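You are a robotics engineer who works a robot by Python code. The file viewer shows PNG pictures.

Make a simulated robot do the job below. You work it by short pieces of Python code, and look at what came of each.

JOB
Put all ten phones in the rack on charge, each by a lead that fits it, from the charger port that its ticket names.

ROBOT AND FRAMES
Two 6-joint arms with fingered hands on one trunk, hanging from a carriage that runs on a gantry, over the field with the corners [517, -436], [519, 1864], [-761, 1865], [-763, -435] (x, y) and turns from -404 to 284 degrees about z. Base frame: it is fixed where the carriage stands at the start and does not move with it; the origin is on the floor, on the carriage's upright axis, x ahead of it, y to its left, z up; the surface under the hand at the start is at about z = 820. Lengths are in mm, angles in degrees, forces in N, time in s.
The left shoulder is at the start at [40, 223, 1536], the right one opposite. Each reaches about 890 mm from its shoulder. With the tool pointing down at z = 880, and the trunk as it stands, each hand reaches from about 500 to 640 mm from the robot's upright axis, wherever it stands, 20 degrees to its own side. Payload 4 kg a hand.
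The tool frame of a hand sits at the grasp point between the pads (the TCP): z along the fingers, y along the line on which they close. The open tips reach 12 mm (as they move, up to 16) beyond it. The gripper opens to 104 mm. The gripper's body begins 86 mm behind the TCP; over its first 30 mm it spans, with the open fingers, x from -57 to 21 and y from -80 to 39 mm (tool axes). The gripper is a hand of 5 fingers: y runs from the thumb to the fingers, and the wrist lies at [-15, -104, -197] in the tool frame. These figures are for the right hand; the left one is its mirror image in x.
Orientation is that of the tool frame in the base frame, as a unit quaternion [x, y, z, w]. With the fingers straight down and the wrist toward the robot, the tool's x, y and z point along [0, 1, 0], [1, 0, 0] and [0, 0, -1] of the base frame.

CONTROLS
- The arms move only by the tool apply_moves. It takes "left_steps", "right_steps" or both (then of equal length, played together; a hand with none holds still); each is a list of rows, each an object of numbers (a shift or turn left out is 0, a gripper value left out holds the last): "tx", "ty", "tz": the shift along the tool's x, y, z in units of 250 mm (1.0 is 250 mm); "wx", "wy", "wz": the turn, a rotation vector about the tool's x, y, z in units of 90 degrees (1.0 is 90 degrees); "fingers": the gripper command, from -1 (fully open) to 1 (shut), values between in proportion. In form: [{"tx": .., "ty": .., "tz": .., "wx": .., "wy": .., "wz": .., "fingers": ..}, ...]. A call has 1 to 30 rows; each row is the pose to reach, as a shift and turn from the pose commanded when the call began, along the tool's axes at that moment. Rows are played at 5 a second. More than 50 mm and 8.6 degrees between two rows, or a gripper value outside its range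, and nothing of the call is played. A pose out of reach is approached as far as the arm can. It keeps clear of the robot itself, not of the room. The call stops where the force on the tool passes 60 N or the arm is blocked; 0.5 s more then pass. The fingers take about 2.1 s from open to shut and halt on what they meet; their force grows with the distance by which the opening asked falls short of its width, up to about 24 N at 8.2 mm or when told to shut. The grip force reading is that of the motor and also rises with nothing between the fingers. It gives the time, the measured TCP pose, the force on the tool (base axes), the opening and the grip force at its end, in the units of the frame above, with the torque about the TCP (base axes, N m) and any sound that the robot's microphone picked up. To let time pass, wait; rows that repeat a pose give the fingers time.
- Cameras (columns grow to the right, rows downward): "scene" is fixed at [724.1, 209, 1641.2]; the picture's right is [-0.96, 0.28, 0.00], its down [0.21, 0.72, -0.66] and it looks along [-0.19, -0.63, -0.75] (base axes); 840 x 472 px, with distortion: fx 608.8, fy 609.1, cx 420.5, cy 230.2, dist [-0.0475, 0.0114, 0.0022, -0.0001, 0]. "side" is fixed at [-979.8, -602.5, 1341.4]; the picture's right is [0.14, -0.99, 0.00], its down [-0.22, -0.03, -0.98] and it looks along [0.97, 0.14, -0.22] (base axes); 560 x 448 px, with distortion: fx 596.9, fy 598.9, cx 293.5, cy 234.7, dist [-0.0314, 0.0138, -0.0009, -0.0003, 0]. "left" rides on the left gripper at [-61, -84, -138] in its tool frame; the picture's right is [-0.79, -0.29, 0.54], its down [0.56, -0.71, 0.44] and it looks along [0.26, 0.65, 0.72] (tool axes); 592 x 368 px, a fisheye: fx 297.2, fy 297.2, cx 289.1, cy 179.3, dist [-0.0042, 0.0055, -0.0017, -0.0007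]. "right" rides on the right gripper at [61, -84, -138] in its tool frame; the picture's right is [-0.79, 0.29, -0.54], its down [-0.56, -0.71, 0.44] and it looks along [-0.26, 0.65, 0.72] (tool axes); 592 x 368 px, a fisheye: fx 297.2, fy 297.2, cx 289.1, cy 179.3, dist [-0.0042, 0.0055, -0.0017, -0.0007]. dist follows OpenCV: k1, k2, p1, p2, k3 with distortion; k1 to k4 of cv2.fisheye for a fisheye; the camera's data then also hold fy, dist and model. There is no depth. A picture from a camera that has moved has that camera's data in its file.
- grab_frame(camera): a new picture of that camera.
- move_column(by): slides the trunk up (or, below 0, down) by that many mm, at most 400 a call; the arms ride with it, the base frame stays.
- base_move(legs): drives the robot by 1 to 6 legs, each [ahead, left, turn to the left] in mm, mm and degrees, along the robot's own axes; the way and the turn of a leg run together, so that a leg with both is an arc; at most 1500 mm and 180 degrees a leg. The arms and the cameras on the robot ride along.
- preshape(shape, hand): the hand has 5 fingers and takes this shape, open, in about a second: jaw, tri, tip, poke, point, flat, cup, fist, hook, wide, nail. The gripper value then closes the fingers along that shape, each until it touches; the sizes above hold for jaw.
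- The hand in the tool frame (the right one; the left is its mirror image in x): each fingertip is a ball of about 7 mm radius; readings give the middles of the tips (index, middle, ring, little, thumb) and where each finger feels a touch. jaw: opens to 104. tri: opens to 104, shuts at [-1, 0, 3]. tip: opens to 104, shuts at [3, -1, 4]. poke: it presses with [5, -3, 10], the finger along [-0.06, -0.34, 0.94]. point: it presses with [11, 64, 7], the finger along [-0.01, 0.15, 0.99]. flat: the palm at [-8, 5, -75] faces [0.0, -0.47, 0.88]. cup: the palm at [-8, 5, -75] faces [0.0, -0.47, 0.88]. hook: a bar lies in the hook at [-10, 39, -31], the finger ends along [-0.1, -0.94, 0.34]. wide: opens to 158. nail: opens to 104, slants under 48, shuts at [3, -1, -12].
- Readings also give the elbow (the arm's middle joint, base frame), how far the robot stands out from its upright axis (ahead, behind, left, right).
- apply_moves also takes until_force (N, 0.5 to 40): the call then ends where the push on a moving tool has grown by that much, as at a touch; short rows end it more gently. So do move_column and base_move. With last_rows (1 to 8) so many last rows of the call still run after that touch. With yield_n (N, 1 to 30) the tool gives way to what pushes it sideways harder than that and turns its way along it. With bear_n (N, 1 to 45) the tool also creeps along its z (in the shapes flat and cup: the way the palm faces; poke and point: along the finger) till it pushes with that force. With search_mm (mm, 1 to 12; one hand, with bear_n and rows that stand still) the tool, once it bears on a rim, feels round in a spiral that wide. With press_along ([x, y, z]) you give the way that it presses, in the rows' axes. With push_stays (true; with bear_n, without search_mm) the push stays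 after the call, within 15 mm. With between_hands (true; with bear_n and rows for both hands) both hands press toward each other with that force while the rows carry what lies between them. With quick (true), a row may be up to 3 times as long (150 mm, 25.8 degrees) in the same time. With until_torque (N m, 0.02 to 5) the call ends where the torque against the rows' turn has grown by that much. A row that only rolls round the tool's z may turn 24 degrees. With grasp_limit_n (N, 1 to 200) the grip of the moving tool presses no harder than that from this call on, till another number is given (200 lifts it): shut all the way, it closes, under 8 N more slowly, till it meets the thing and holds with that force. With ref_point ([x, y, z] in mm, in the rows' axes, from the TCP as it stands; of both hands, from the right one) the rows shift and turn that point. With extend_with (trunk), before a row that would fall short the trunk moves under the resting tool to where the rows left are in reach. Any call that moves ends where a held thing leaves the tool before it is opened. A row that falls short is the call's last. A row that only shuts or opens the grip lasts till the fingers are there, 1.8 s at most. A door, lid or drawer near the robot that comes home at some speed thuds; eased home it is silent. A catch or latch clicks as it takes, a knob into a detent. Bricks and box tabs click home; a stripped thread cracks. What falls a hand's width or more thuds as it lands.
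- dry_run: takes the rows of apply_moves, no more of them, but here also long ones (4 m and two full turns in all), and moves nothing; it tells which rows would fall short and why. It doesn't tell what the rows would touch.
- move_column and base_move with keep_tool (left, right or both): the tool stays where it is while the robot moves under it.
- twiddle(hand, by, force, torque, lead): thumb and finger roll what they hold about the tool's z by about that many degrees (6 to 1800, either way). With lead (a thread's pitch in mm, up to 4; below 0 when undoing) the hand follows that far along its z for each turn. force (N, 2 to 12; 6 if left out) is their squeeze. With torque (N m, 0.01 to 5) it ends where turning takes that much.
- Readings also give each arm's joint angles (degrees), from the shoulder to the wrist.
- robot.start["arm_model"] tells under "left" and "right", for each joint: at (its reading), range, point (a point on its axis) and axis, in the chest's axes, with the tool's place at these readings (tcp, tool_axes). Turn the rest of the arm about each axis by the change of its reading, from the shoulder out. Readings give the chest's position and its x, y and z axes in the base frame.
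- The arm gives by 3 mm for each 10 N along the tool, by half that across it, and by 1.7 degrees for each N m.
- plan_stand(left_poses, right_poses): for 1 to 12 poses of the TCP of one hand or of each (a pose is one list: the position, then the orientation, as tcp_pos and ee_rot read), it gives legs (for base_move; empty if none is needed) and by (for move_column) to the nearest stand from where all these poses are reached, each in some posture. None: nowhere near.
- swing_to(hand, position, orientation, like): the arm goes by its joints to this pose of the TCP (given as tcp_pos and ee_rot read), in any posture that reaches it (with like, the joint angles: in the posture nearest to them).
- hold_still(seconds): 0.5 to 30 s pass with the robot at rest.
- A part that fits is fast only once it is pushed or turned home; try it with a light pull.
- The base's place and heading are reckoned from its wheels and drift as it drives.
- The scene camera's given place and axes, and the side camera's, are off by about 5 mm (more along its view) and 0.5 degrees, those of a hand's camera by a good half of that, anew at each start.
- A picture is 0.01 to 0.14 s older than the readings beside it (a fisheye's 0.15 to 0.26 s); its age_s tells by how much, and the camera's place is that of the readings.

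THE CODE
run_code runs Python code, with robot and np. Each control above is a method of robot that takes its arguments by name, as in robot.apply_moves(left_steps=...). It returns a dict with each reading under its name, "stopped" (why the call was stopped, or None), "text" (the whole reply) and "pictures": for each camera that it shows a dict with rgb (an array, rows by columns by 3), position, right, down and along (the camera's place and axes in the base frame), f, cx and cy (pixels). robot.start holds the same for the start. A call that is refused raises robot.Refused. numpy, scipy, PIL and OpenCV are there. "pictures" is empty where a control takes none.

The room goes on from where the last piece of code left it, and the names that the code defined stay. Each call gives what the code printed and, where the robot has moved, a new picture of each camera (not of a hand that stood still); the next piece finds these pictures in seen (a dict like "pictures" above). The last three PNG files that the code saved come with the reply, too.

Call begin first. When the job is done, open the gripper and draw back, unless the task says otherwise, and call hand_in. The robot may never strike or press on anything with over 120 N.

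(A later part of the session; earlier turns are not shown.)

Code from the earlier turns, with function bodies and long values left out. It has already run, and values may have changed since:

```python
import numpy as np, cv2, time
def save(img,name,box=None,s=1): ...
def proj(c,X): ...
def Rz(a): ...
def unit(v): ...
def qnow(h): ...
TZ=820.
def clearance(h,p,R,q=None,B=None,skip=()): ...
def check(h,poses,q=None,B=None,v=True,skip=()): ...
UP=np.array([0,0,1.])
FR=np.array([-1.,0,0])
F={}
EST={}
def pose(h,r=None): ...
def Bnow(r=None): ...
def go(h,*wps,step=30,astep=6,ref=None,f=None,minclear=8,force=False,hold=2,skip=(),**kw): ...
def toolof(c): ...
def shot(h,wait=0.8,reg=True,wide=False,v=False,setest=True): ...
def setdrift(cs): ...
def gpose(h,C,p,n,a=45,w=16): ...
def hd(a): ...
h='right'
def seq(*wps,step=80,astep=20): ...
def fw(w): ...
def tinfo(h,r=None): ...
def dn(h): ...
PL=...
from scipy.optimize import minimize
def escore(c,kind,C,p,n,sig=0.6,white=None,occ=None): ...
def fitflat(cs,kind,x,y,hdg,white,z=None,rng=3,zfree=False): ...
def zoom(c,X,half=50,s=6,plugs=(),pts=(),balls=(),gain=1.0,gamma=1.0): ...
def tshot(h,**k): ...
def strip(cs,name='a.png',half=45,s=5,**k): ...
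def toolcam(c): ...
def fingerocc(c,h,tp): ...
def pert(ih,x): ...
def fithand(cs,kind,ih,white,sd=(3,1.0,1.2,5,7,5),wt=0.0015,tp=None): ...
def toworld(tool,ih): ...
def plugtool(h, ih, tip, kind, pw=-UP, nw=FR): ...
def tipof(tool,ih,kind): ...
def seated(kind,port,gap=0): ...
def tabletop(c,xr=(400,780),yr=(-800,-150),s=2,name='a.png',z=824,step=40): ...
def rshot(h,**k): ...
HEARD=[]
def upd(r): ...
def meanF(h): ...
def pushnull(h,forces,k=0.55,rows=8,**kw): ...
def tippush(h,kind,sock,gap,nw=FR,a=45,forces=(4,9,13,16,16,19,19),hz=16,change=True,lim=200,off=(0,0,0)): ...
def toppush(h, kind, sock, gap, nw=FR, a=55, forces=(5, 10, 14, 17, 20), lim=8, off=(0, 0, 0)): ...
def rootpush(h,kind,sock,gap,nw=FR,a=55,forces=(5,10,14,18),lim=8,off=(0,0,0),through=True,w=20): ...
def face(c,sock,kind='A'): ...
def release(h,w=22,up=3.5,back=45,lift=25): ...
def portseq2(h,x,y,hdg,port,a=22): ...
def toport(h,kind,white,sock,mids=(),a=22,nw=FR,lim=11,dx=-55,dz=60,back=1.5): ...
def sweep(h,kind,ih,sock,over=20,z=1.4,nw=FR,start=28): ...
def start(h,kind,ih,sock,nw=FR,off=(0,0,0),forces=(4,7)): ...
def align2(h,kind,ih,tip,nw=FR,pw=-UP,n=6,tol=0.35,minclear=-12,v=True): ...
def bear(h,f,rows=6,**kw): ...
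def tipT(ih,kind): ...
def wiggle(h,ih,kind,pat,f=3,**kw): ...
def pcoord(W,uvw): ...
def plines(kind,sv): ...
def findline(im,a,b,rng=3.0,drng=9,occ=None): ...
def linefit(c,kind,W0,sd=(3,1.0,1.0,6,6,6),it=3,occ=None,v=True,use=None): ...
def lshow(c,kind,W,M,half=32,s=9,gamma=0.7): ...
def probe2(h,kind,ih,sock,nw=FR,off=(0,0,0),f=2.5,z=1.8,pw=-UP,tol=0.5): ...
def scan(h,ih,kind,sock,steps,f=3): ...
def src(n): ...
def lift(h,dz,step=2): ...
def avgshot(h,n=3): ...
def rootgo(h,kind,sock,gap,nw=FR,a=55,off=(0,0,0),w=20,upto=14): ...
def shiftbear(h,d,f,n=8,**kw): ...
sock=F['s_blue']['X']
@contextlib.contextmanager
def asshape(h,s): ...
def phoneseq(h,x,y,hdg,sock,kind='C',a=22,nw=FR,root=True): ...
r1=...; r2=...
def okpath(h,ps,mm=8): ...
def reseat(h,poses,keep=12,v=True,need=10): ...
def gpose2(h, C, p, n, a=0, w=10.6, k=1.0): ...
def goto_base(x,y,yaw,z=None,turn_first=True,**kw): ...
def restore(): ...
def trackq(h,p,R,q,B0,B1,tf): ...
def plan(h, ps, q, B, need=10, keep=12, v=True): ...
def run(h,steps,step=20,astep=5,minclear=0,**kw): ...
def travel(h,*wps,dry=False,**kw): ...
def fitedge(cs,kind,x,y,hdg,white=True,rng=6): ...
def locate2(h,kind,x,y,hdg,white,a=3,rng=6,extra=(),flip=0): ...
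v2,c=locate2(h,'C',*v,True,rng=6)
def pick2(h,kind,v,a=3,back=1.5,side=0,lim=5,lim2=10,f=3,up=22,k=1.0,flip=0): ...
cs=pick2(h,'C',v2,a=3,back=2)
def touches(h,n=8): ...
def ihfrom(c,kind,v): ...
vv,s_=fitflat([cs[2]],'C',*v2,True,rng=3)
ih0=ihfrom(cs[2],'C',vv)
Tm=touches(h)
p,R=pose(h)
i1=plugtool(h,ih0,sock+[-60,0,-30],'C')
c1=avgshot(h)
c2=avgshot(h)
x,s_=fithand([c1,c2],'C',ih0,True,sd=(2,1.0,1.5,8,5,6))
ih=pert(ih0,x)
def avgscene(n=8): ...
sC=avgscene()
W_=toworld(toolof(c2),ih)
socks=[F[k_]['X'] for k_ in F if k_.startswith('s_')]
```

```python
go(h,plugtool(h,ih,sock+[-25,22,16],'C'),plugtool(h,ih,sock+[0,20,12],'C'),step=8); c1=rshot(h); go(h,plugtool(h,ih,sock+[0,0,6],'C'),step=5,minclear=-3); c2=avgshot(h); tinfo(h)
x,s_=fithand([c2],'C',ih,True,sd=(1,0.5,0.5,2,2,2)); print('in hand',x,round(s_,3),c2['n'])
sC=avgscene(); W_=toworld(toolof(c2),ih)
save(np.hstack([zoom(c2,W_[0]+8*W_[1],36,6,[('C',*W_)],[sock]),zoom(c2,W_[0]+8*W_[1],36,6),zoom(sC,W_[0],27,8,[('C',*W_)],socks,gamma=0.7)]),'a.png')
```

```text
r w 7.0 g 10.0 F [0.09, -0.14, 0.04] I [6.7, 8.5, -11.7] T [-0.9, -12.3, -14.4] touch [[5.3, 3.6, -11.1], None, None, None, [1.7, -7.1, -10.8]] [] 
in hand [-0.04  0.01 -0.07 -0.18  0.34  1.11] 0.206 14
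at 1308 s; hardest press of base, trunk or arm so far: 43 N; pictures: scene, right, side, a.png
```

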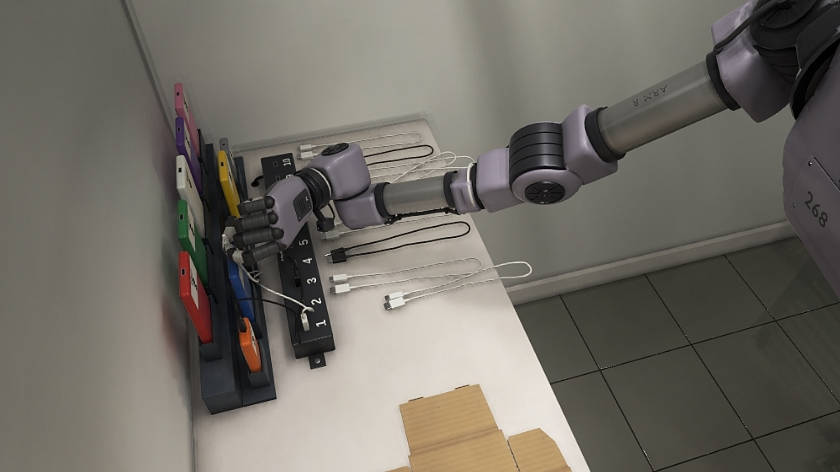

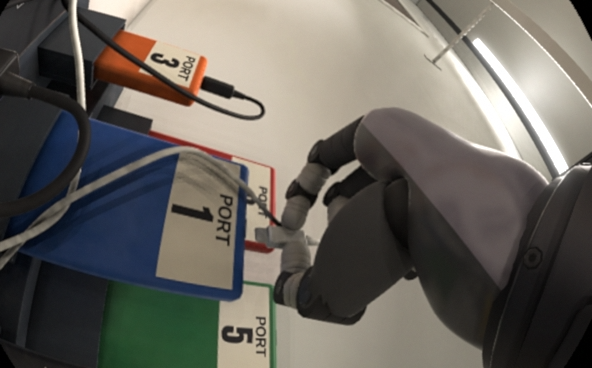

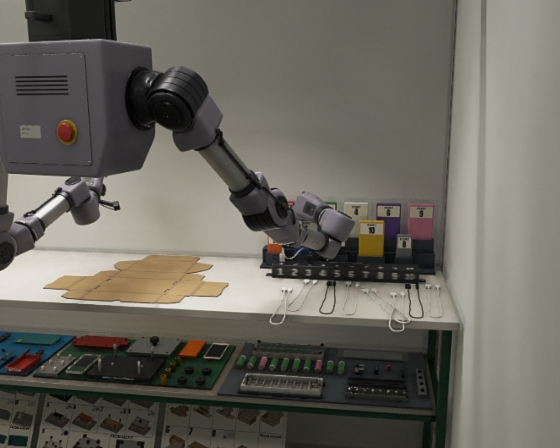

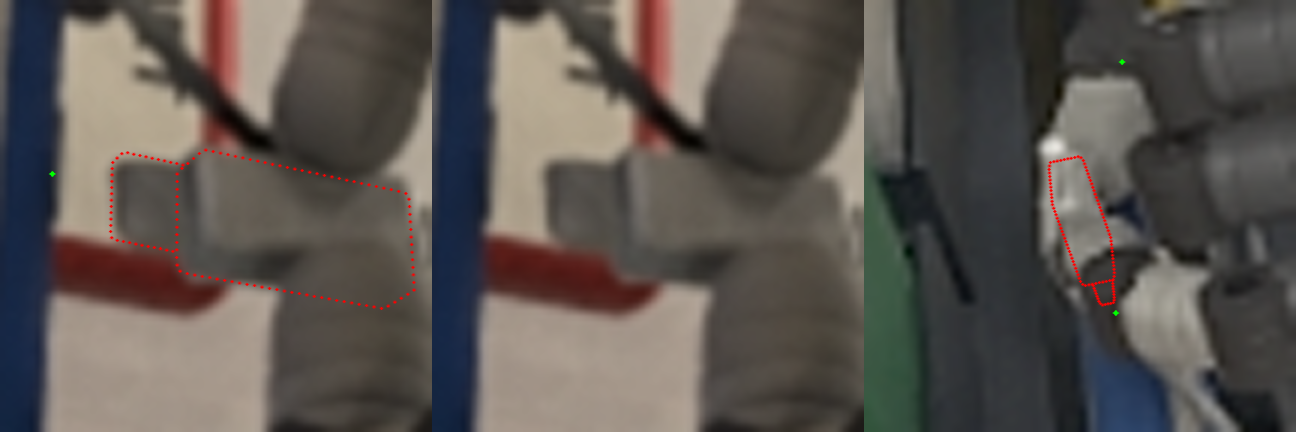

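```python
ih=pert(ih,np.array([0,0,0,0,0,1.8]))
ca,cb,e=probe2(h,'C',ih,sock,z=2,tol=0.4,f=2.5)
def pshow(cs,kind,ih,sock,half=30,s=6,name='a.png'):
    save(np.hstack([zoom(c_,sock+[0,0,9],half,s,[(kind,*toworld(toolof(c_),ih))],[sock],gamma=0.75) for c_ in cs]),name)
pshow([ca,cb],'C',ih,sock,s=8)
```

```text
align [[0.3, -0.3, -0.9]] n 12
 probe [0 0 0] -> [ 0.46 -0.01 -1.71] n 13
r w 6.5 g 9.9 F [-0.06, 0.53, 2.94] I [6.7, 8.5, -11.7] T [-1.5, -11.5, -14.2] touch [[4.5, 3.7, -10.3], None, None, None, [1.2, -7.0, -10.9]] []
at 1312 s; hardest press of base, trunk or arm so far: 43 N; pictures: scene, right, side, a.png
```

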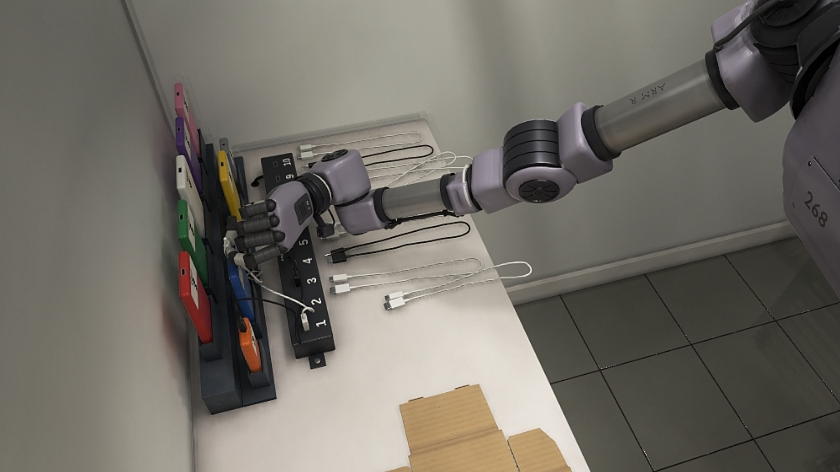

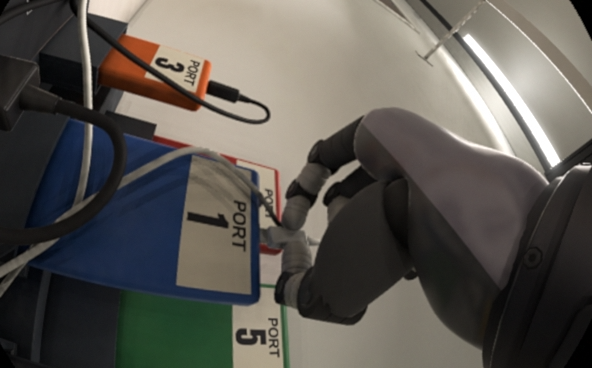

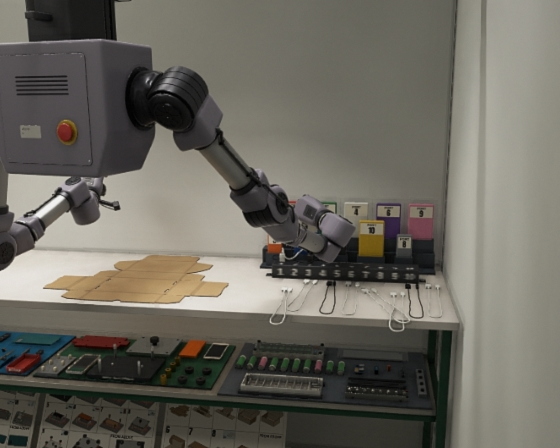

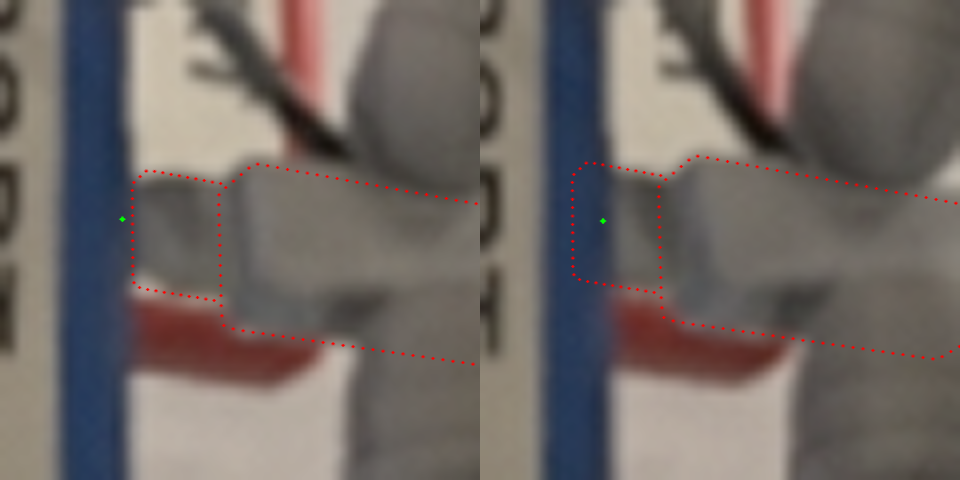

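```python
n0=len(HEARD); cs=[]
for f_ in (5,7.5):
    pushnull(h,(f_,),k=0.35); c=rshot(h); cs.append(c); print(tipof(toolof(c),ih,'C')-sock)
    if len(HEARD)>n0: break
save(np.hstack([zoom(c_,sock+[0,0,9],30,8,[seated('C',sock,g_)],[sock],gamma=0.75) for c_,g_ in zip(cs,(4,2))]),'a.png')
```

```text
F [-0.46  0.16  2.84] -> push 5
r w 6.1 g 10.0 F [-0.56, -0.03, 3.14] I [6.7, 8.5, -11.7] T [-2.6, -11.1, -13.4] touch [[3.3, 4.2, -6.7], None, None, None, [-0.7, -7.1, -10.3]] [] 
[-0.19  0.04 -2.85]
  F [ 0.04 -0.24  3.19] -> push 7.5
r w 6.1 g 10.2 F [-0.64, 0.6, 7.58] I [6.7, 8.5, -11.7] T [-2.6, -11.1, -13.4] touch [[2.5, 3.8, -6.7], None, None, None, [-1.0, -6.3, -10.2]] [] 
[ 0.64  0.08 -3.19]
at 1319 s; hardest press of base, trunk or arm so far: 43 N; pictures: scene, side, a.png
```

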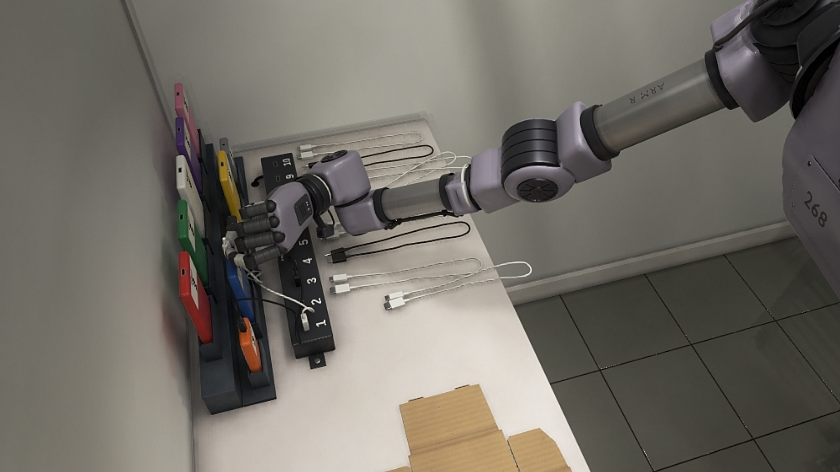

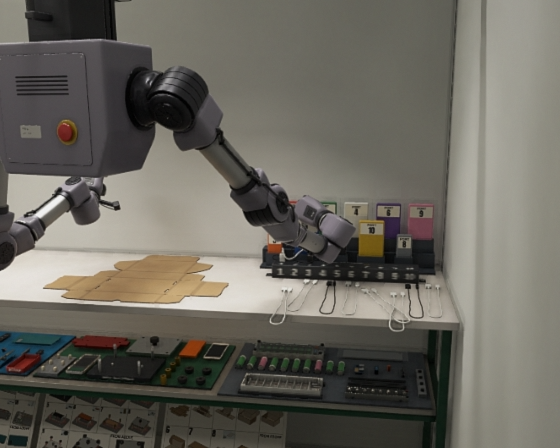

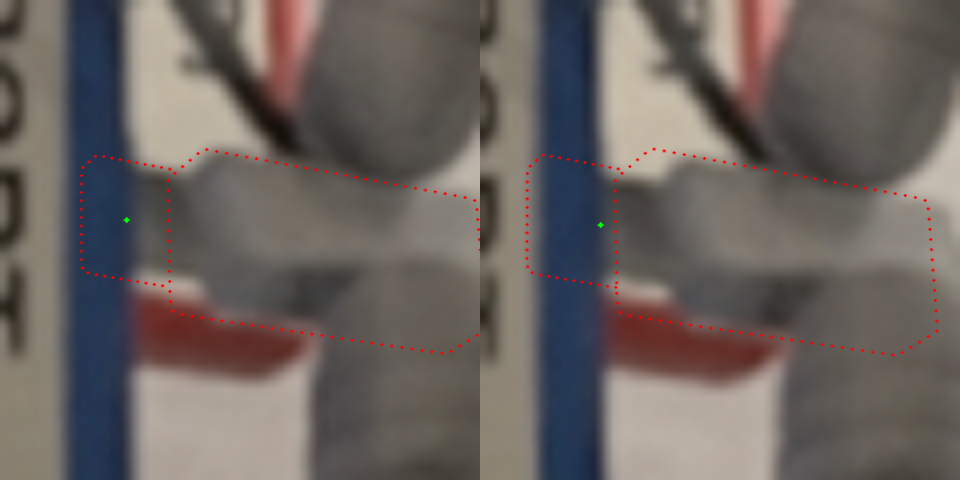

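```python
bear(h,2,6); c=avgshot(h,4); tinfo(h); Tm=touches(h,6); print(Tm,unit(Tm[0]-Tm[1]))
def plugfit(c,kind,W0,sock,sd=(2,1,1.5,15,5,5),wt=0.001,yaws=(-20,-10,0,10,20)):
    h=c['hand']; occf=fingerocc(c,h,c['ft']); u0=proj(c,sock+[0,0,1.5]); d=unit(proj(c,sock+[0,5,1.5])-proj(c,sock+[0,-5,1.5])); e=np.array([-d[1],d[0]]); e*=np.sign(e@(proj(c,sock+[0,0,12])-u0))
    occ=lambda pts:occf(pts)|((pts-u0)@e<0); sd=np.array(sd,float)
    f=lambda x,sig:-escore(c,kind,*pert(W0,x),sig,None,occ)+wt*np.sum((x/sd)**2)
    v=min([np.array([a_,b_,0,y_,0,r_]) for a_ in (-2,-1,0,1) for b_ in (-1,0,1) for y_ in yaws for r_ in (-4,0,4)],key=lambda x:f(x,0.9)); st=np.array([.7,.5,.7,6,3,2.])
    for sig in (0.9,0.6):
        s=minimize(f,v,args=(sig,),method='Nelder-Mead',options=dict(initial_simplex=np.vstack([v,v+np.diag(st)]),xatol=0.05,fatol=1e-5,maxfev=400)); v=s.x; st=st*0.6
    W=pert(W0,v); t=W[0]+W[1]*(PL[kind]['L']/2+PL[kind]['l'])-sock
    print('  plug tip',t,'axis',W[1],'yaw',round(np.degrees(np.arctan2(-W[2][1],-W[2][0])),1),'x',v,'score',round(-s.fun,3)); return W
W_=plugfit(c,'C',toworld(toolof(c),ih),sock); sC=avgscene()
save(np.hstack([zoom(c,sock+[0,0,12],28,8,[('C',*W_)],[sock],gamma=0.75),zoom(c,sock+[0,0,12],28,8,gamma=0.75),zoom(sC,W_[0],22.4,10,[('C',*W_)],socks,gamma=0.7)][:2]),'a.png')
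save(np.hstack([zoom(sC,W_[0],22,11,[('C',*W_)],socks,gamma=0.7),zoom(sC,W_[0],22,11,gamma=0.7)]),'b.png')
```

```text
r w 6.1 g 10.1 F [-0.28, -0.49, 2.59] I [6.7, 8.5, -11.7] T [-2.6, -11.1, -13.4] touch [[2.8, 3.7, -7.0], None, None, None, [0.0, -7.4, -10.1]] [] 
[[ 3.    3.87 -7.07]
 [ 0.27 -7.1  -9.88]] [0.23 0.94 0.24]
  plug tip [-0.66  0.11 -1.32] axis [-0.02 -0.02 -1.  ] yaw -20.0 x [-1.71 -0.24  0.24 19.9  -1.07  1.35] score 0.162
Traceback (most recent call last):
  File "code176", line 12, in <module>
    save(np.hstack([zoom(c,sock+[0,0,12],28,8,[('C',*W_)],[sock],gamma=0.75),zoom(c,sock+[0,0,12],28,8,gamma=0.75),zoom(sC,W_[0],22.4,10,[('C',*W_)],socks,gamma=0.7)][:2]),'a.png')
                                                                                                                   ~~~~^^^^^^^^^^^^^^^^^^^^^^^^^^^^^^^^^^^^^^^^^^^^^^
TypeError: slice indices must be integers or None or have an __index__ method
at 1325 s; hardest press of base, trunk or arm so far: 43 N; pictures: scene, side
```

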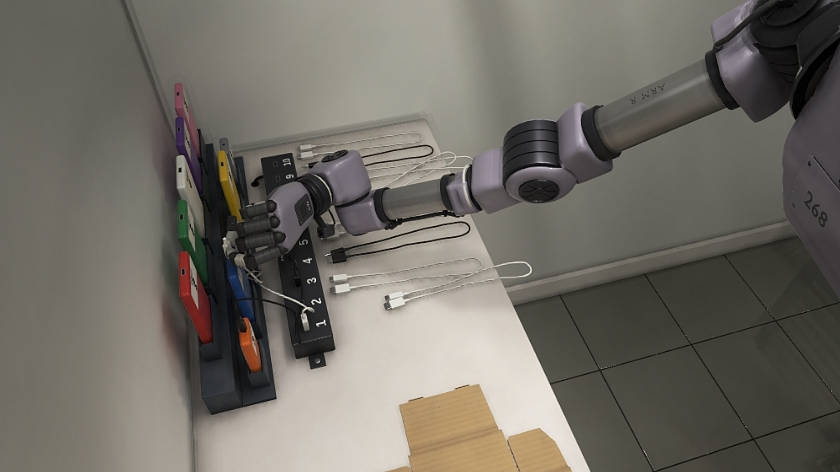

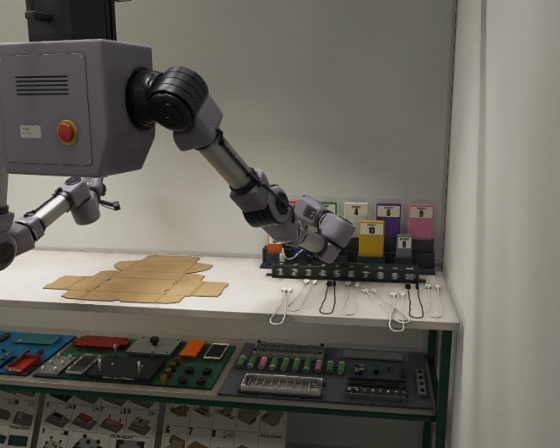

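```python
save(np.hstack([zoom(c,sock+[0,0,12],28,8,[('C',*W_)],[sock],gamma=0.75),zoom(c,sock+[0,0,12],28,8,gamma=0.75)]),'b.png')
def ihof(c,W):
    p,R=toolof(c); return R.T@(W[0]-p),R.T@W[1],R.T@W[2]
ih=ihof(c,W_)
print(check(h,[plugtool(h,ih,sock+[0,0,-6],'C')]))
cs=[]
for k_ in range(2):
    wiggle(h,ih,'C',[(0,0,y_) for y_ in (1.5,3,4.5,6,7.5,9,9,9,9,9)],f=2.2); c=avgshot(h); tinfo(h); W_=plugfit(c,'C',toworld(toolof(c),ih),sock,yaws=(-8,0,8)); c['W']=('C',*W_); cs.append(c)
save(np.hstack([zoom(c_,sock+[0,0,12],28,8,[c_['W']],[sock],gamma=0.75) for c_ in cs]),'a.png')
```

```text
{'n': 1, 'bad': (0, 284), 'margin': 0, 'jump': 33, 'clear': (-4.5, 'blue', 10, 0), 'q': array([ 70.,  20.,   0.,   2., -78., 105., -41.])}
{'n': 1, 'bad': (0, 284), 'margin': 0, 'jump': 33, 'clear': (-4.5, 'blue', 10, 0), 'q': array([ 70.,  20.,   0.,   2., -78., 105., -41.])}
r w 5.8 g 10.2 F [-0.06, -0.95, -0.08] I [6.7, 8.5, -11.7] T [-2.6, -11.1, -13.4] touch [[3.1, 4.1, -7.3], None, None, None, [1.3, -6.8, -8.5]] [] 
  plug tip [-1.67 -0.18 -1.63] axis [-0.01 -0.02 -1.  ] yaw -13.2 x [ 0.29  0.02 -0.08 -0.22 -0.    0.25] score 0.199
r w 5.7 g 10.1 F [0.31, -0.62, -0.23] I [6.7, 8.5, -11.7] T [-2.6, -11.1, -13.4] touch [[2.3, 3.0, -7.3], None, None, None, [0.5, -7.2, -9.1]] [] 
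  plug tip [-2.33 -0.5  -1.64] axis [-0.   -0.03 -1.  ] yaw -15.3 x [ 0.58  0.17  0.04  3.28 -0.09  0.98] score 0.183
at 1328 s; hardest press of base, trunk or arm so far: 43 N; pictures: scene, right, side, b.png, a.png
```

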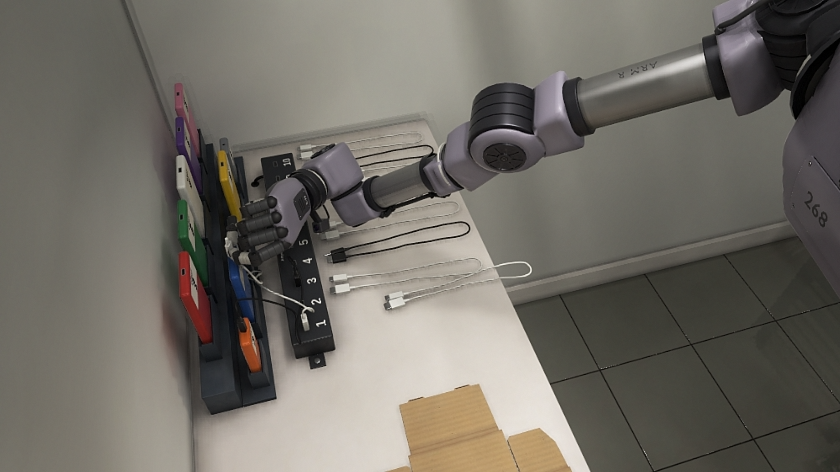

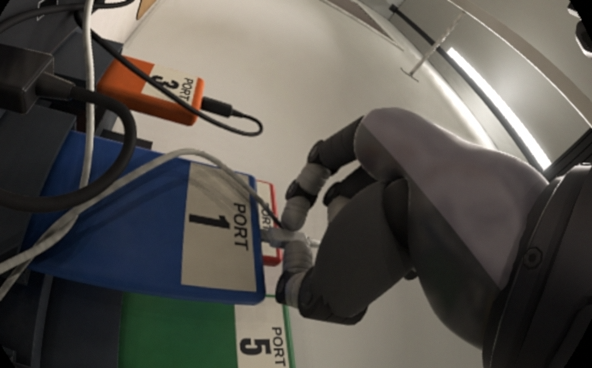

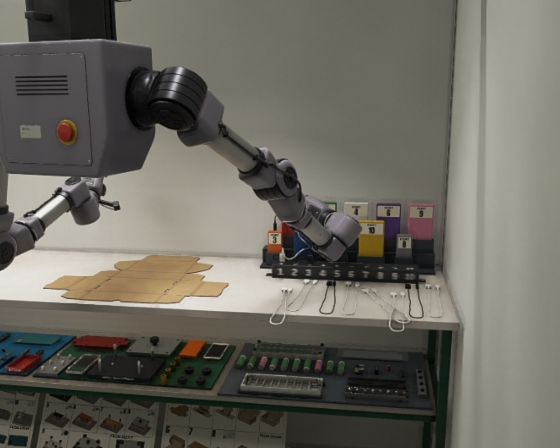

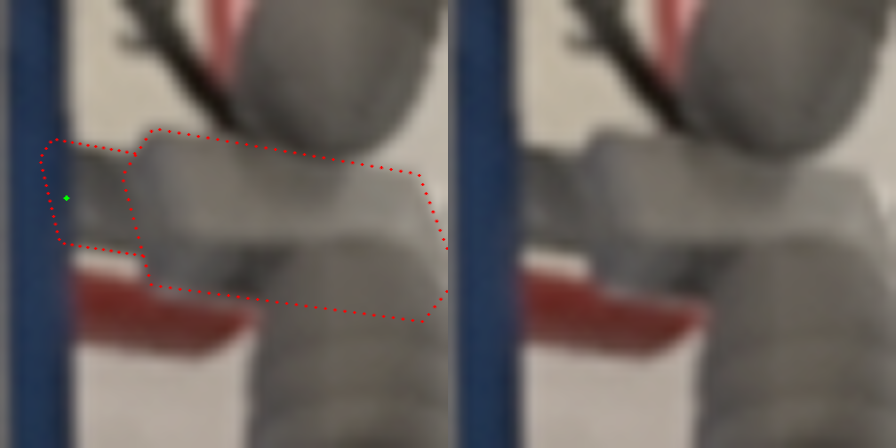

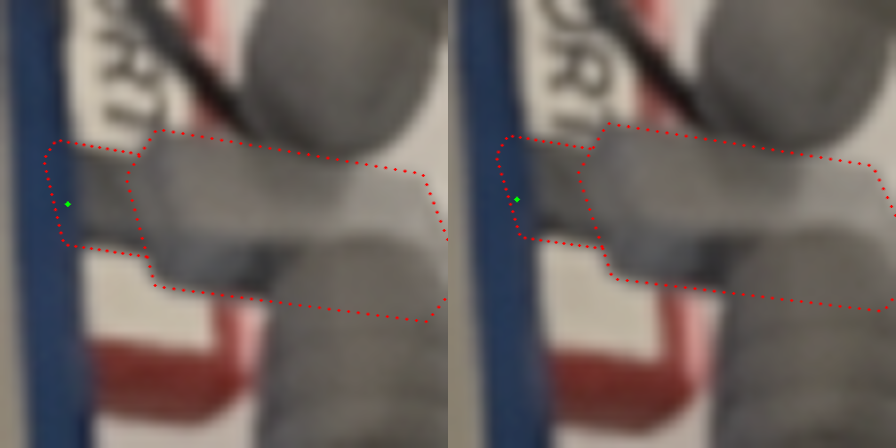

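```python
EST[h]=toolof(c); ih=ihof(c,W_); p,R=pose(h)
go(h,(p+[-1,0,12],R),step=3,minclear=-8); tinfo(h)
tg=[plugtool(h,ih,sock+[0,0,z_],'C',nw=Rz(y_)@FR) for z_,y_ in ((10,0),(-7,0),(0,12),(0,-10))]
with asshape(h,'tip'): r1=gpose(h,sock+70*FR+[0,0,75],-UP,FR,55,5); r2=gpose(h,sock+[0,0,32],-UP,FR,55,5)
reseat(h,tg+seq(tg[0],r1,r2),keep=99,need=20); print(Bnow())
c=rshot(h,wide=True); setdrift([c]); go(h,plugtool(h,ih,sock+[0,0,9],'C'),step=5,astep=3,minclear=-5); c=avgshot(h,4); tinfo(h)
x,s_=fithand([c],'C',ih,True,sd=(1.5,0.8,1,8,4,4)); print('in hand',x,round(s_,3),c['n']); ih=pert(ih,x); W_=toworld(toolof(c),ih); sC=avgscene()
save(np.hstack([zoom(c,W_[0]+5*W_[1],27,8,[('C',*W_)],[sock]),zoom(c,W_[0]+5*W_[1],27,8),zoom(sC,W_[0],18,12,[('C',*W_)],socks,gamma=0.7)]),'a.png')
```

```text
Traceback (most recent call last):
  File "code178", line 2, in <module>
    go(h,(p+[-1,0,12],R),step=3,minclear=-8); tinfo(h)
    ~~^^^^^^^^^^^^^^^^^^^^^^^^^^^^^^^^^^^^^^
RuntimeError: path refused {'n': 5, 'bad': (0, 71), 'margin': 0, 'jump': 5, 'clear': (3.8, 'blue', 10, 0), 'q': array([ 51.,  18.,   0.,   2., -61.,  89., -21.])}
at 1328 s; hardest press of base, trunk or arm so far: 43 N; pictures: none, as the robot has not moved
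```

```python
tp=p+R@tipT(ih,'C'); R2=Rz(-5)@R
go(h,(p+[-1,0,4],R),(tp+[-1,0,12]-R2@tipT(ih,'C'),R2),step=2,astep=1.5,force=True); tinfo(h); c=rshot(h); print(tipof(toolof(c),ih,'C')-sock,qnow(h))
tg=[plugtool(h,ih,sock+[0,0,z_],'C',nw=Rz(y_)@FR) for z_,y_ in ((10,0),(-7,0),(0,12),(0,-10))]
with asshape(h,'tip'): r1=gpose(h,sock+70*FR+[0,0,75],-UP,FR,55,5); r2=gpose(h,sock+[0,0,32],-UP,FR,55,5)
reseat(h,tg+seq(tg[0],r1,r2),keep=99,need=14); print(Bnow())
c=rshot(h,wide=True); setdrift([c]); go(h,plugtool(h,ih,sock+[0,0,9],'C'),step=5,astep=3,minclear=-5); c=avgshot(h,4); tinfo(h)
x,s_=fithand([c],'C',ih,True,sd=(1.5,0.8,1,8,4,4)); print('in hand',x,round(s_,3),c['n']); ih=pert(ih,x); W_=toworld(toolof(c),ih); sC=avgscene()
save(np.hstack([zoom(c,W_[0]+5*W_[1],27,8,[('C',*W_)],[sock]),zoom(c,W_[0]+5*W_[1],27,8),zoom(sC,W_[0],18,12,[('C',*W_)],socks,gamma=0.7)]),'a.png')
```

```text
off target by 2.5 1.8 []
r w 5.8 g 10.5 F [-0.16, -0.54, 0.16] I [6.7, 8.5, -11.7] T [-1.3, -11.0, -15.1] touch [[3.1, 3.9, -6.4], None, None, None, [0.6, -6.3, -9.9]] [] 
[-2.15  1.34  9.55] [ 35.8  17.    0.   29.1 -55.2  73.6  -9.2]
reseat 31 [ 200. -220. 1340.   10.] way 25 [  1  14  82 -47  36  -9] [  16   31   91 -114   60  100]
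[ 198.45 -218.97 1339.8     9.73]
drift yaw 0.12 at work [-0.3   0.68 -0.  ]
r w 5.7 g 10.1 F [-0.21, 0.27, -0.2] I [6.7, 8.5, -11.7] T [-1.3, -11.0, -15.1] touch [[3.0, 4.3, -5.8], None, None, None, [0.6, -5.2, -10.1]] [] 
in hand [ 1.57 -0.94  0.44 11.12 -1.43 -6.93] 0.254 11
at 1344 s; hardest press of base, trunk or arm so far: 43 N; pictures: scene, right, left, side, a.png
```

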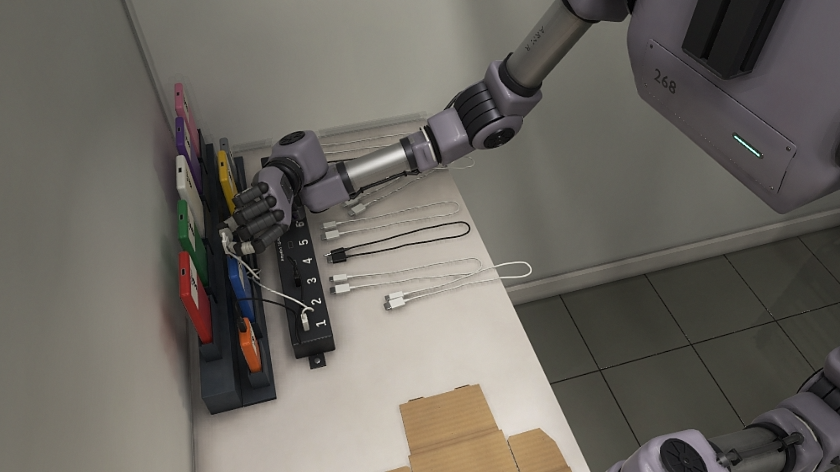

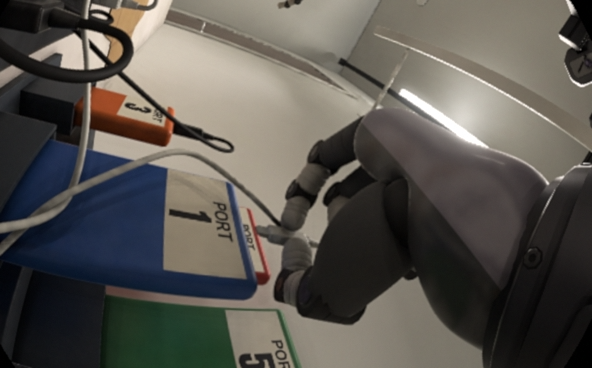

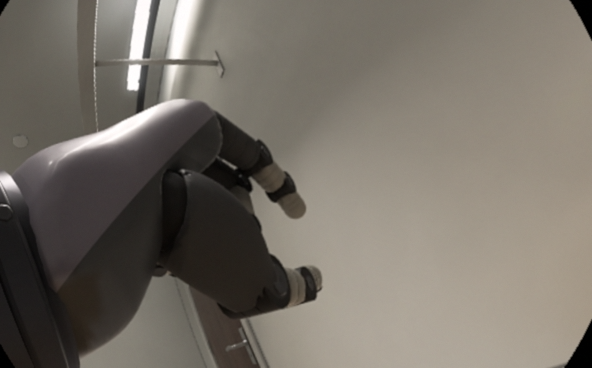

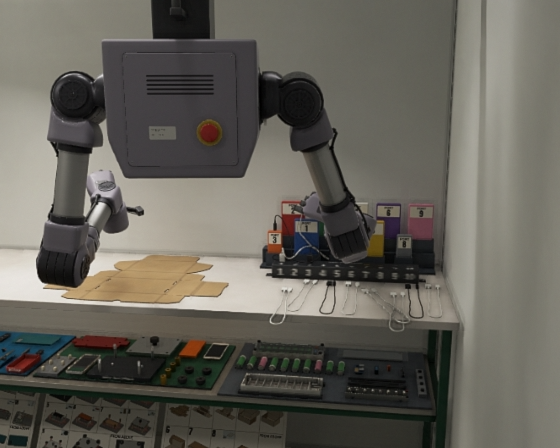

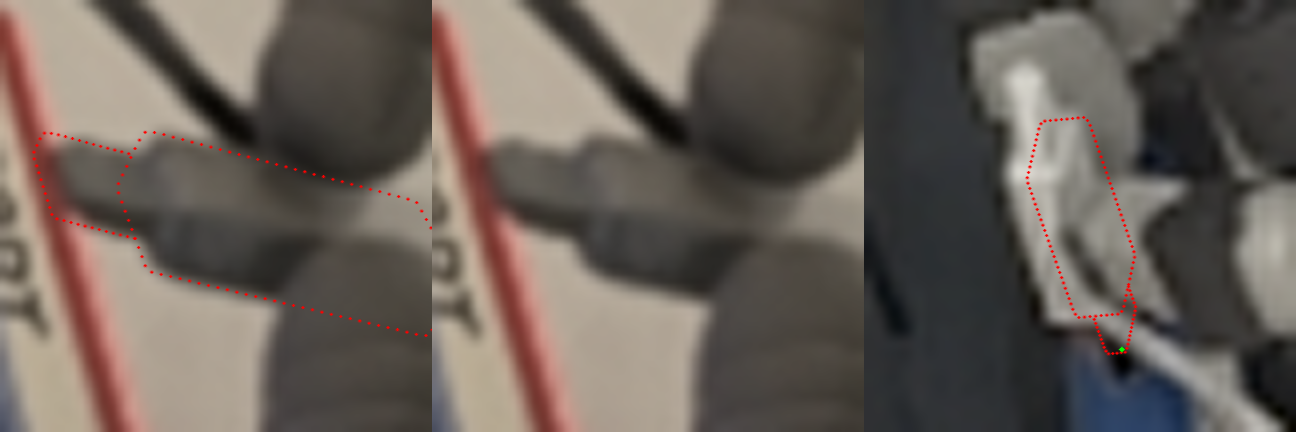

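```python
p,R=pose(h); g=gpose2(h,[575,-270,828],hd(120),UP,3)
travel(h,(p+[-15,10,10],R),(p+[-70,30,0],R),(g[0]+[20,0,80],g[1]),(g[0]+[0,0,14],g[1])); c0=tshot(h)
bear(h,3,14); c1=tshot(h); print(c1['tips'])
upd(robot.apply_moves(right_steps=[{'fingers':fw(15)}]*3,bear_n=3,press_along=dn(h))); EST[h]=None; c2=tshot(h)
strip([c0,c1,c2],half=36,s=5)
```

```text
stand None poses 6 score 31 [ -20   14  113 -126   22  109]
  stand [ 100.   30. 1540.   10.] poses 6 score 32 [  3  21  40 -99  23 110]
r w 5.7 g 10.1 F [0.05, -0.11, -0.16] I [6.7, 8.5, -11.7] T [-1.3, -11.0, -15.1] touch [[3.3, 5.2, -5.4], None, None, None, [1.3, -5.8, -9.8]] [] 
r w 3.7 g 9.7 F [-0.52, 0.11, 2.92] I [6.9, 8.0, -11.2] T [-1.4, -10.9, -14.8] touch [[2.6, 4.0, -4.6], None, None, None, [-1.0, -6.7, -10.3]] [] 
[array([ 584.28, -264.76,  831.34]), array([ 568.29, -277.85,  834.81])]
r w 15.7 g 0.0 F [0.04, 0.05, 0.02] I [7.8, 14.1, -12.0] T [-0.7, -14.8, -13.7] touch None []
at 1369 s; hardest press of base, trunk or arm so far: 43 N; pictures: scene, right, left, side, a.png
```

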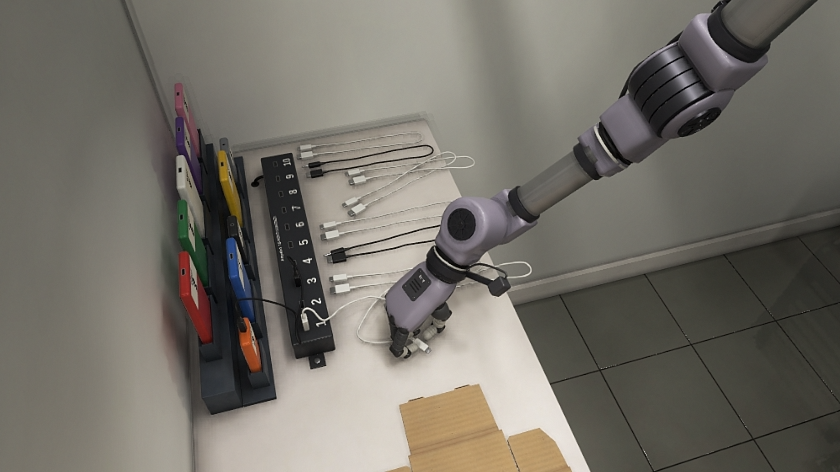

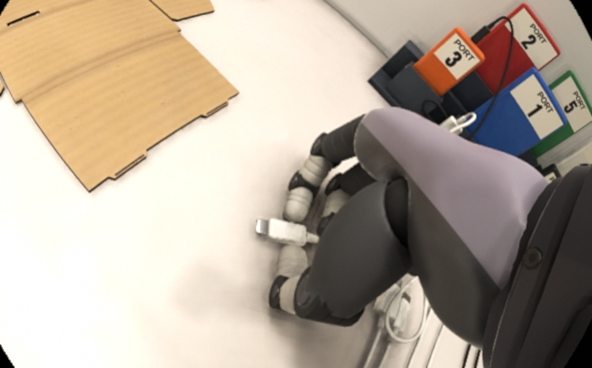

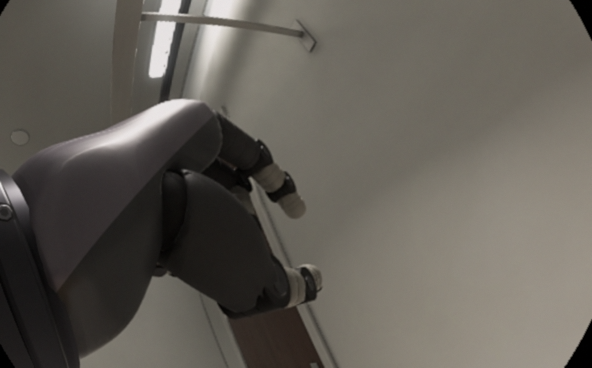

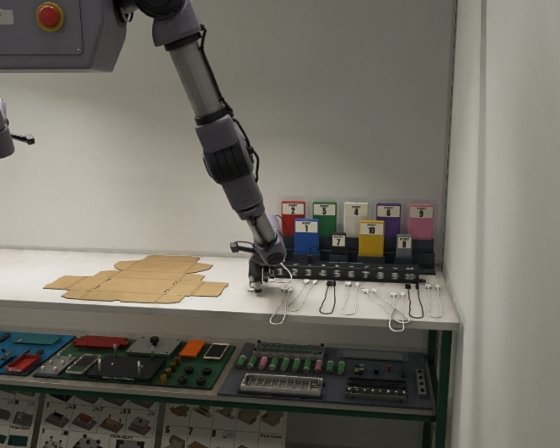

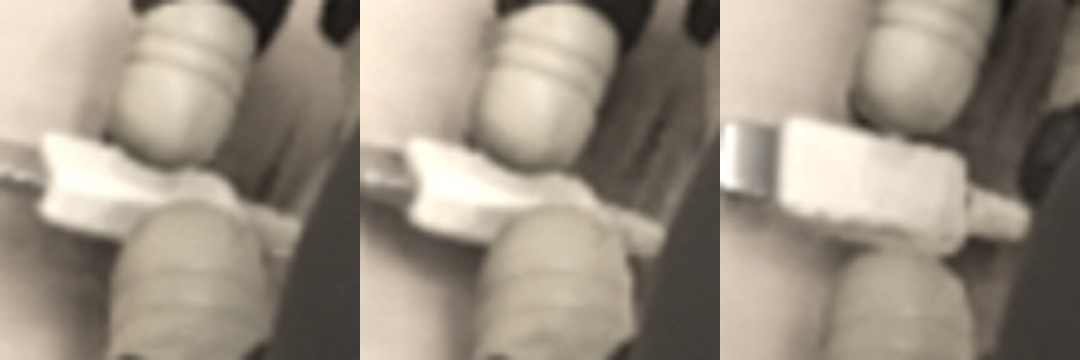

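```python
c=rshot(h); EST[h]=toolof(c); v2,s_=fitflat([c],'C',*(np.mean(c['tips'],0)[:2]+4*hd(120)[:2]),120,True,rng=4); print(v2,s_,c['n'],np.mean(c['tips'],0))
g=gpose2(h,np.array([v2[0],v2[1],831.0])-0.5*hd(v2[2]),hd(v2[2]),UP,3); go(h,g,step=2,astep=2,minclear=-6); bear(h,3,10); c1=tshot(h); print(c1['tips'])
upd(robot.apply_moves(right_steps=[{'fingers':1.0}]*5,bear_n=3,press_along=dn(h),grasp_limit_n=5)); EST[h]=None; c2=tshot(h)
lift(h,25,5); c3=tshot(h); strip([c1,c2,c3],half=36,s=5); sC=avgscene(3); tabletop(sC,(400,720),(-620,-240),2.6,name='b.png',z=822)
```

```text
[ 578.56 -268.74  124.31] 0.37299833866465304 19 [ 576.94 -270.14  829.64]
r w 14.4 g 0.1 F [-0.93, 0.28, 4.28] I [6.7, 12.6, -12.0] T [-0.5, -16.4, -13.0] touch [[5.8, 12.7, -5.5], None, None, None, [5.1, -11.0, -3.9]] [] 
[array([ 592.12, -261.2 ,  827.35]), array([ 567.13, -277.58,  828.35])]
r w 8.5 g 4.8 F [-1.36, 0.36, 4.41] I [7.1, 9.0, -11.9] T [-0.2, -12.6, -13.2] touch [[5.1, 6.1, -8.6], None, None, None, [2.8, -7.7, -10.8]] [] 
r w 7.6 g 5.1 F [0.3, -0.23, 0.08] I [6.4, 10.2, -12.1] T [-0.2, -12.6, -13.2] touch [[5.0, 4.6, -11.0], None, None, None, [2.2, -6.3, -11.3]] []
at 1378 s; hardest press of base, trunk or arm so far: 43 N; pictures: scene, right, side, a.png, b.png
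```

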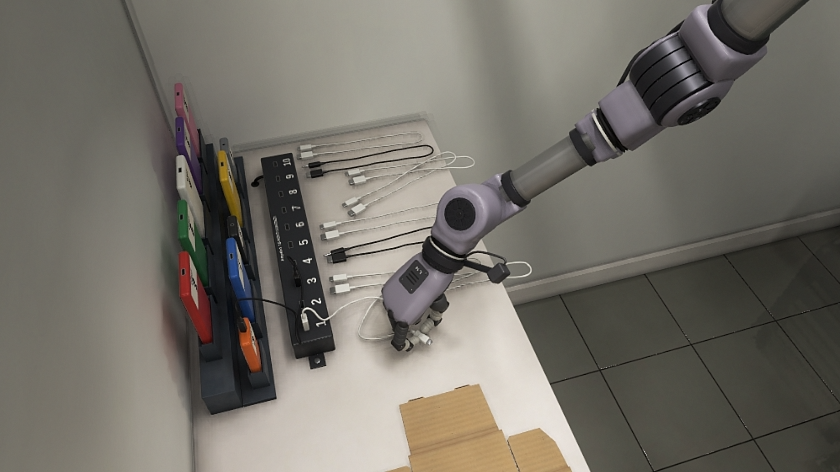

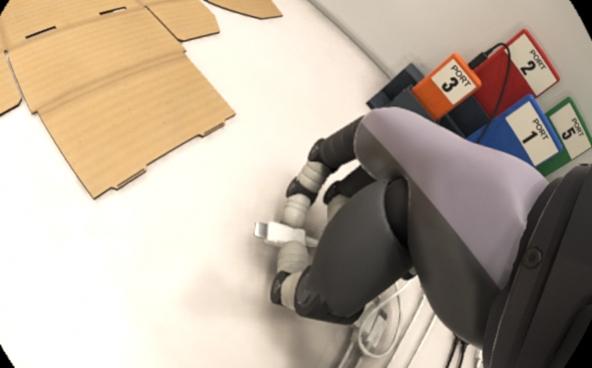

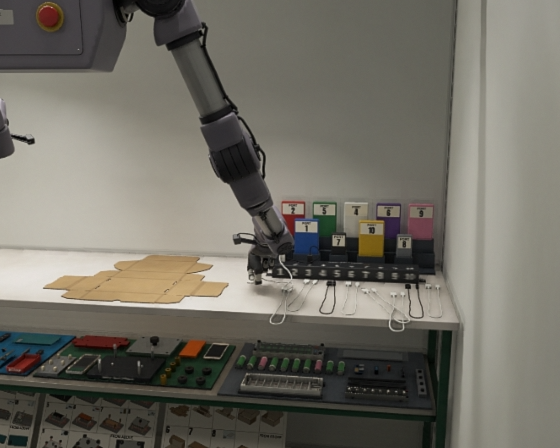

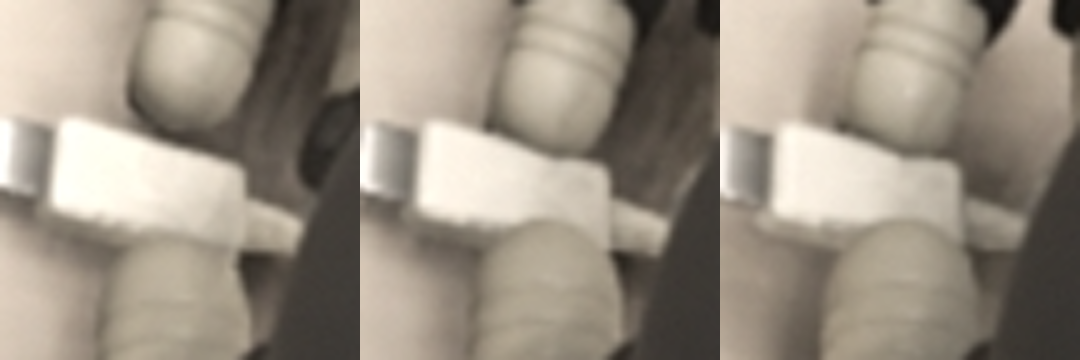

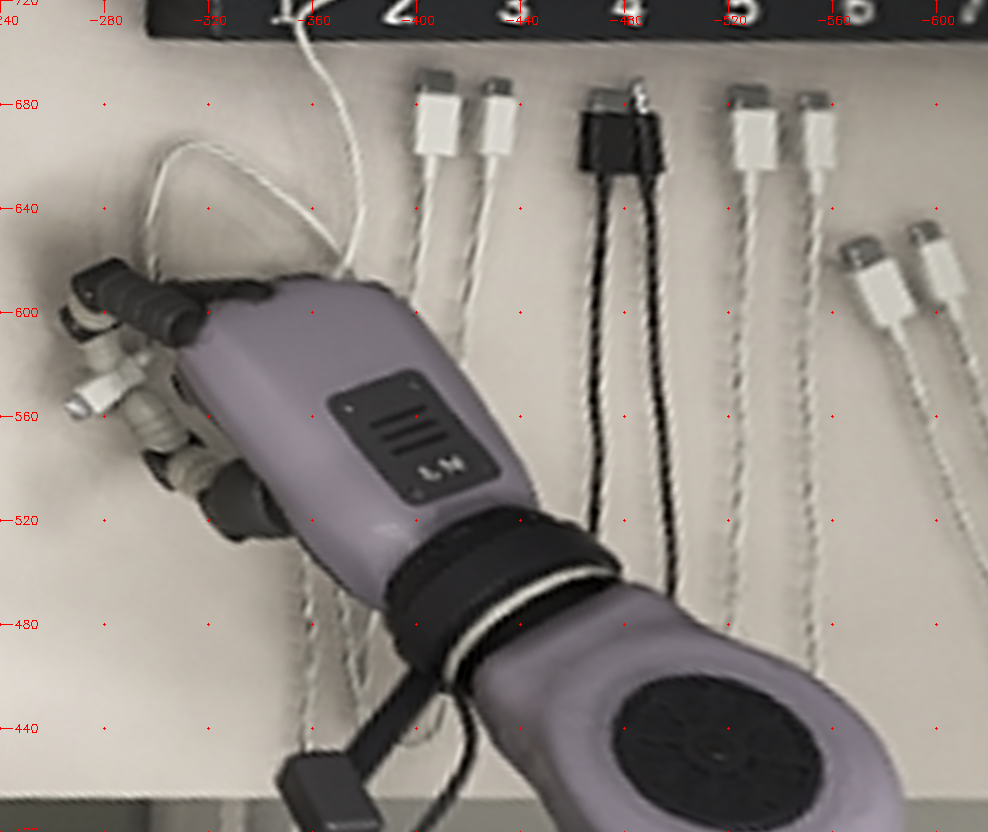

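```python
vv,s_=fitflat([c2],'C',*v2,True,rng=3); ih0=ihfrom(c2,'C',vv); x,s_=fithand([c3],'C',ih0,True,sd=(2,1.5,1,5,4,5)); ih=pert(ih0,x); print(vv,x,ih)
def plugat(h,ih,C,p,n):
    Ci,pi,ni=ih; M=np.stack([pi,np.cross(ni,pi),ni],1); p=unit(p); n=unit(n-p*(p@n)); R=np.stack([p,np.cross(n,p),n],1)@M.T
    return np.array(C,float)-R@Ci,R
g=plugat(h,ih,[540,-469,826.4],hd(180),UP); p,R=pose(h)
travel(h,(p+[0,0,25],R),(g[0]+[25,0,45],g[1]),(g[0]+[0,0,18],g[1])); c=rshot(h); tinfo(h); print(c['n'])
if c['n']<2: EST[h]=toolof(c)
tabletop(c,(490,580),(-510,-430),8,z=821.8,step=10,name='b.png')
```

```text
[ 578.17 -268.2   125.15] [-0.1   0.49 -0.23  1.99 -0.1  -0.34] (array([ 4.36, -2.62, -7.7 ]), array([ 0.96, -0.27,  0.05]), array([ 0.06,  0.02, -1.  ]))
  stand [ 200.   30. 1390.  -10.] poses 6 score 24 [  23   35   35 -112   89   58]
r w 8.0 g 5.0 F [-0.11, 0.1, 0.13] I [7.2, 9.9, -11.4] T [0.6, -11.7, -14.2] touch [[4.7, 4.6, -11.0], None, None, None, [2.4, -7.1, -10.7]] [] 
0
at 1391 s; hardest press of base, trunk or arm so far: 43 N; pictures: scene, right, left, side, b.png
```

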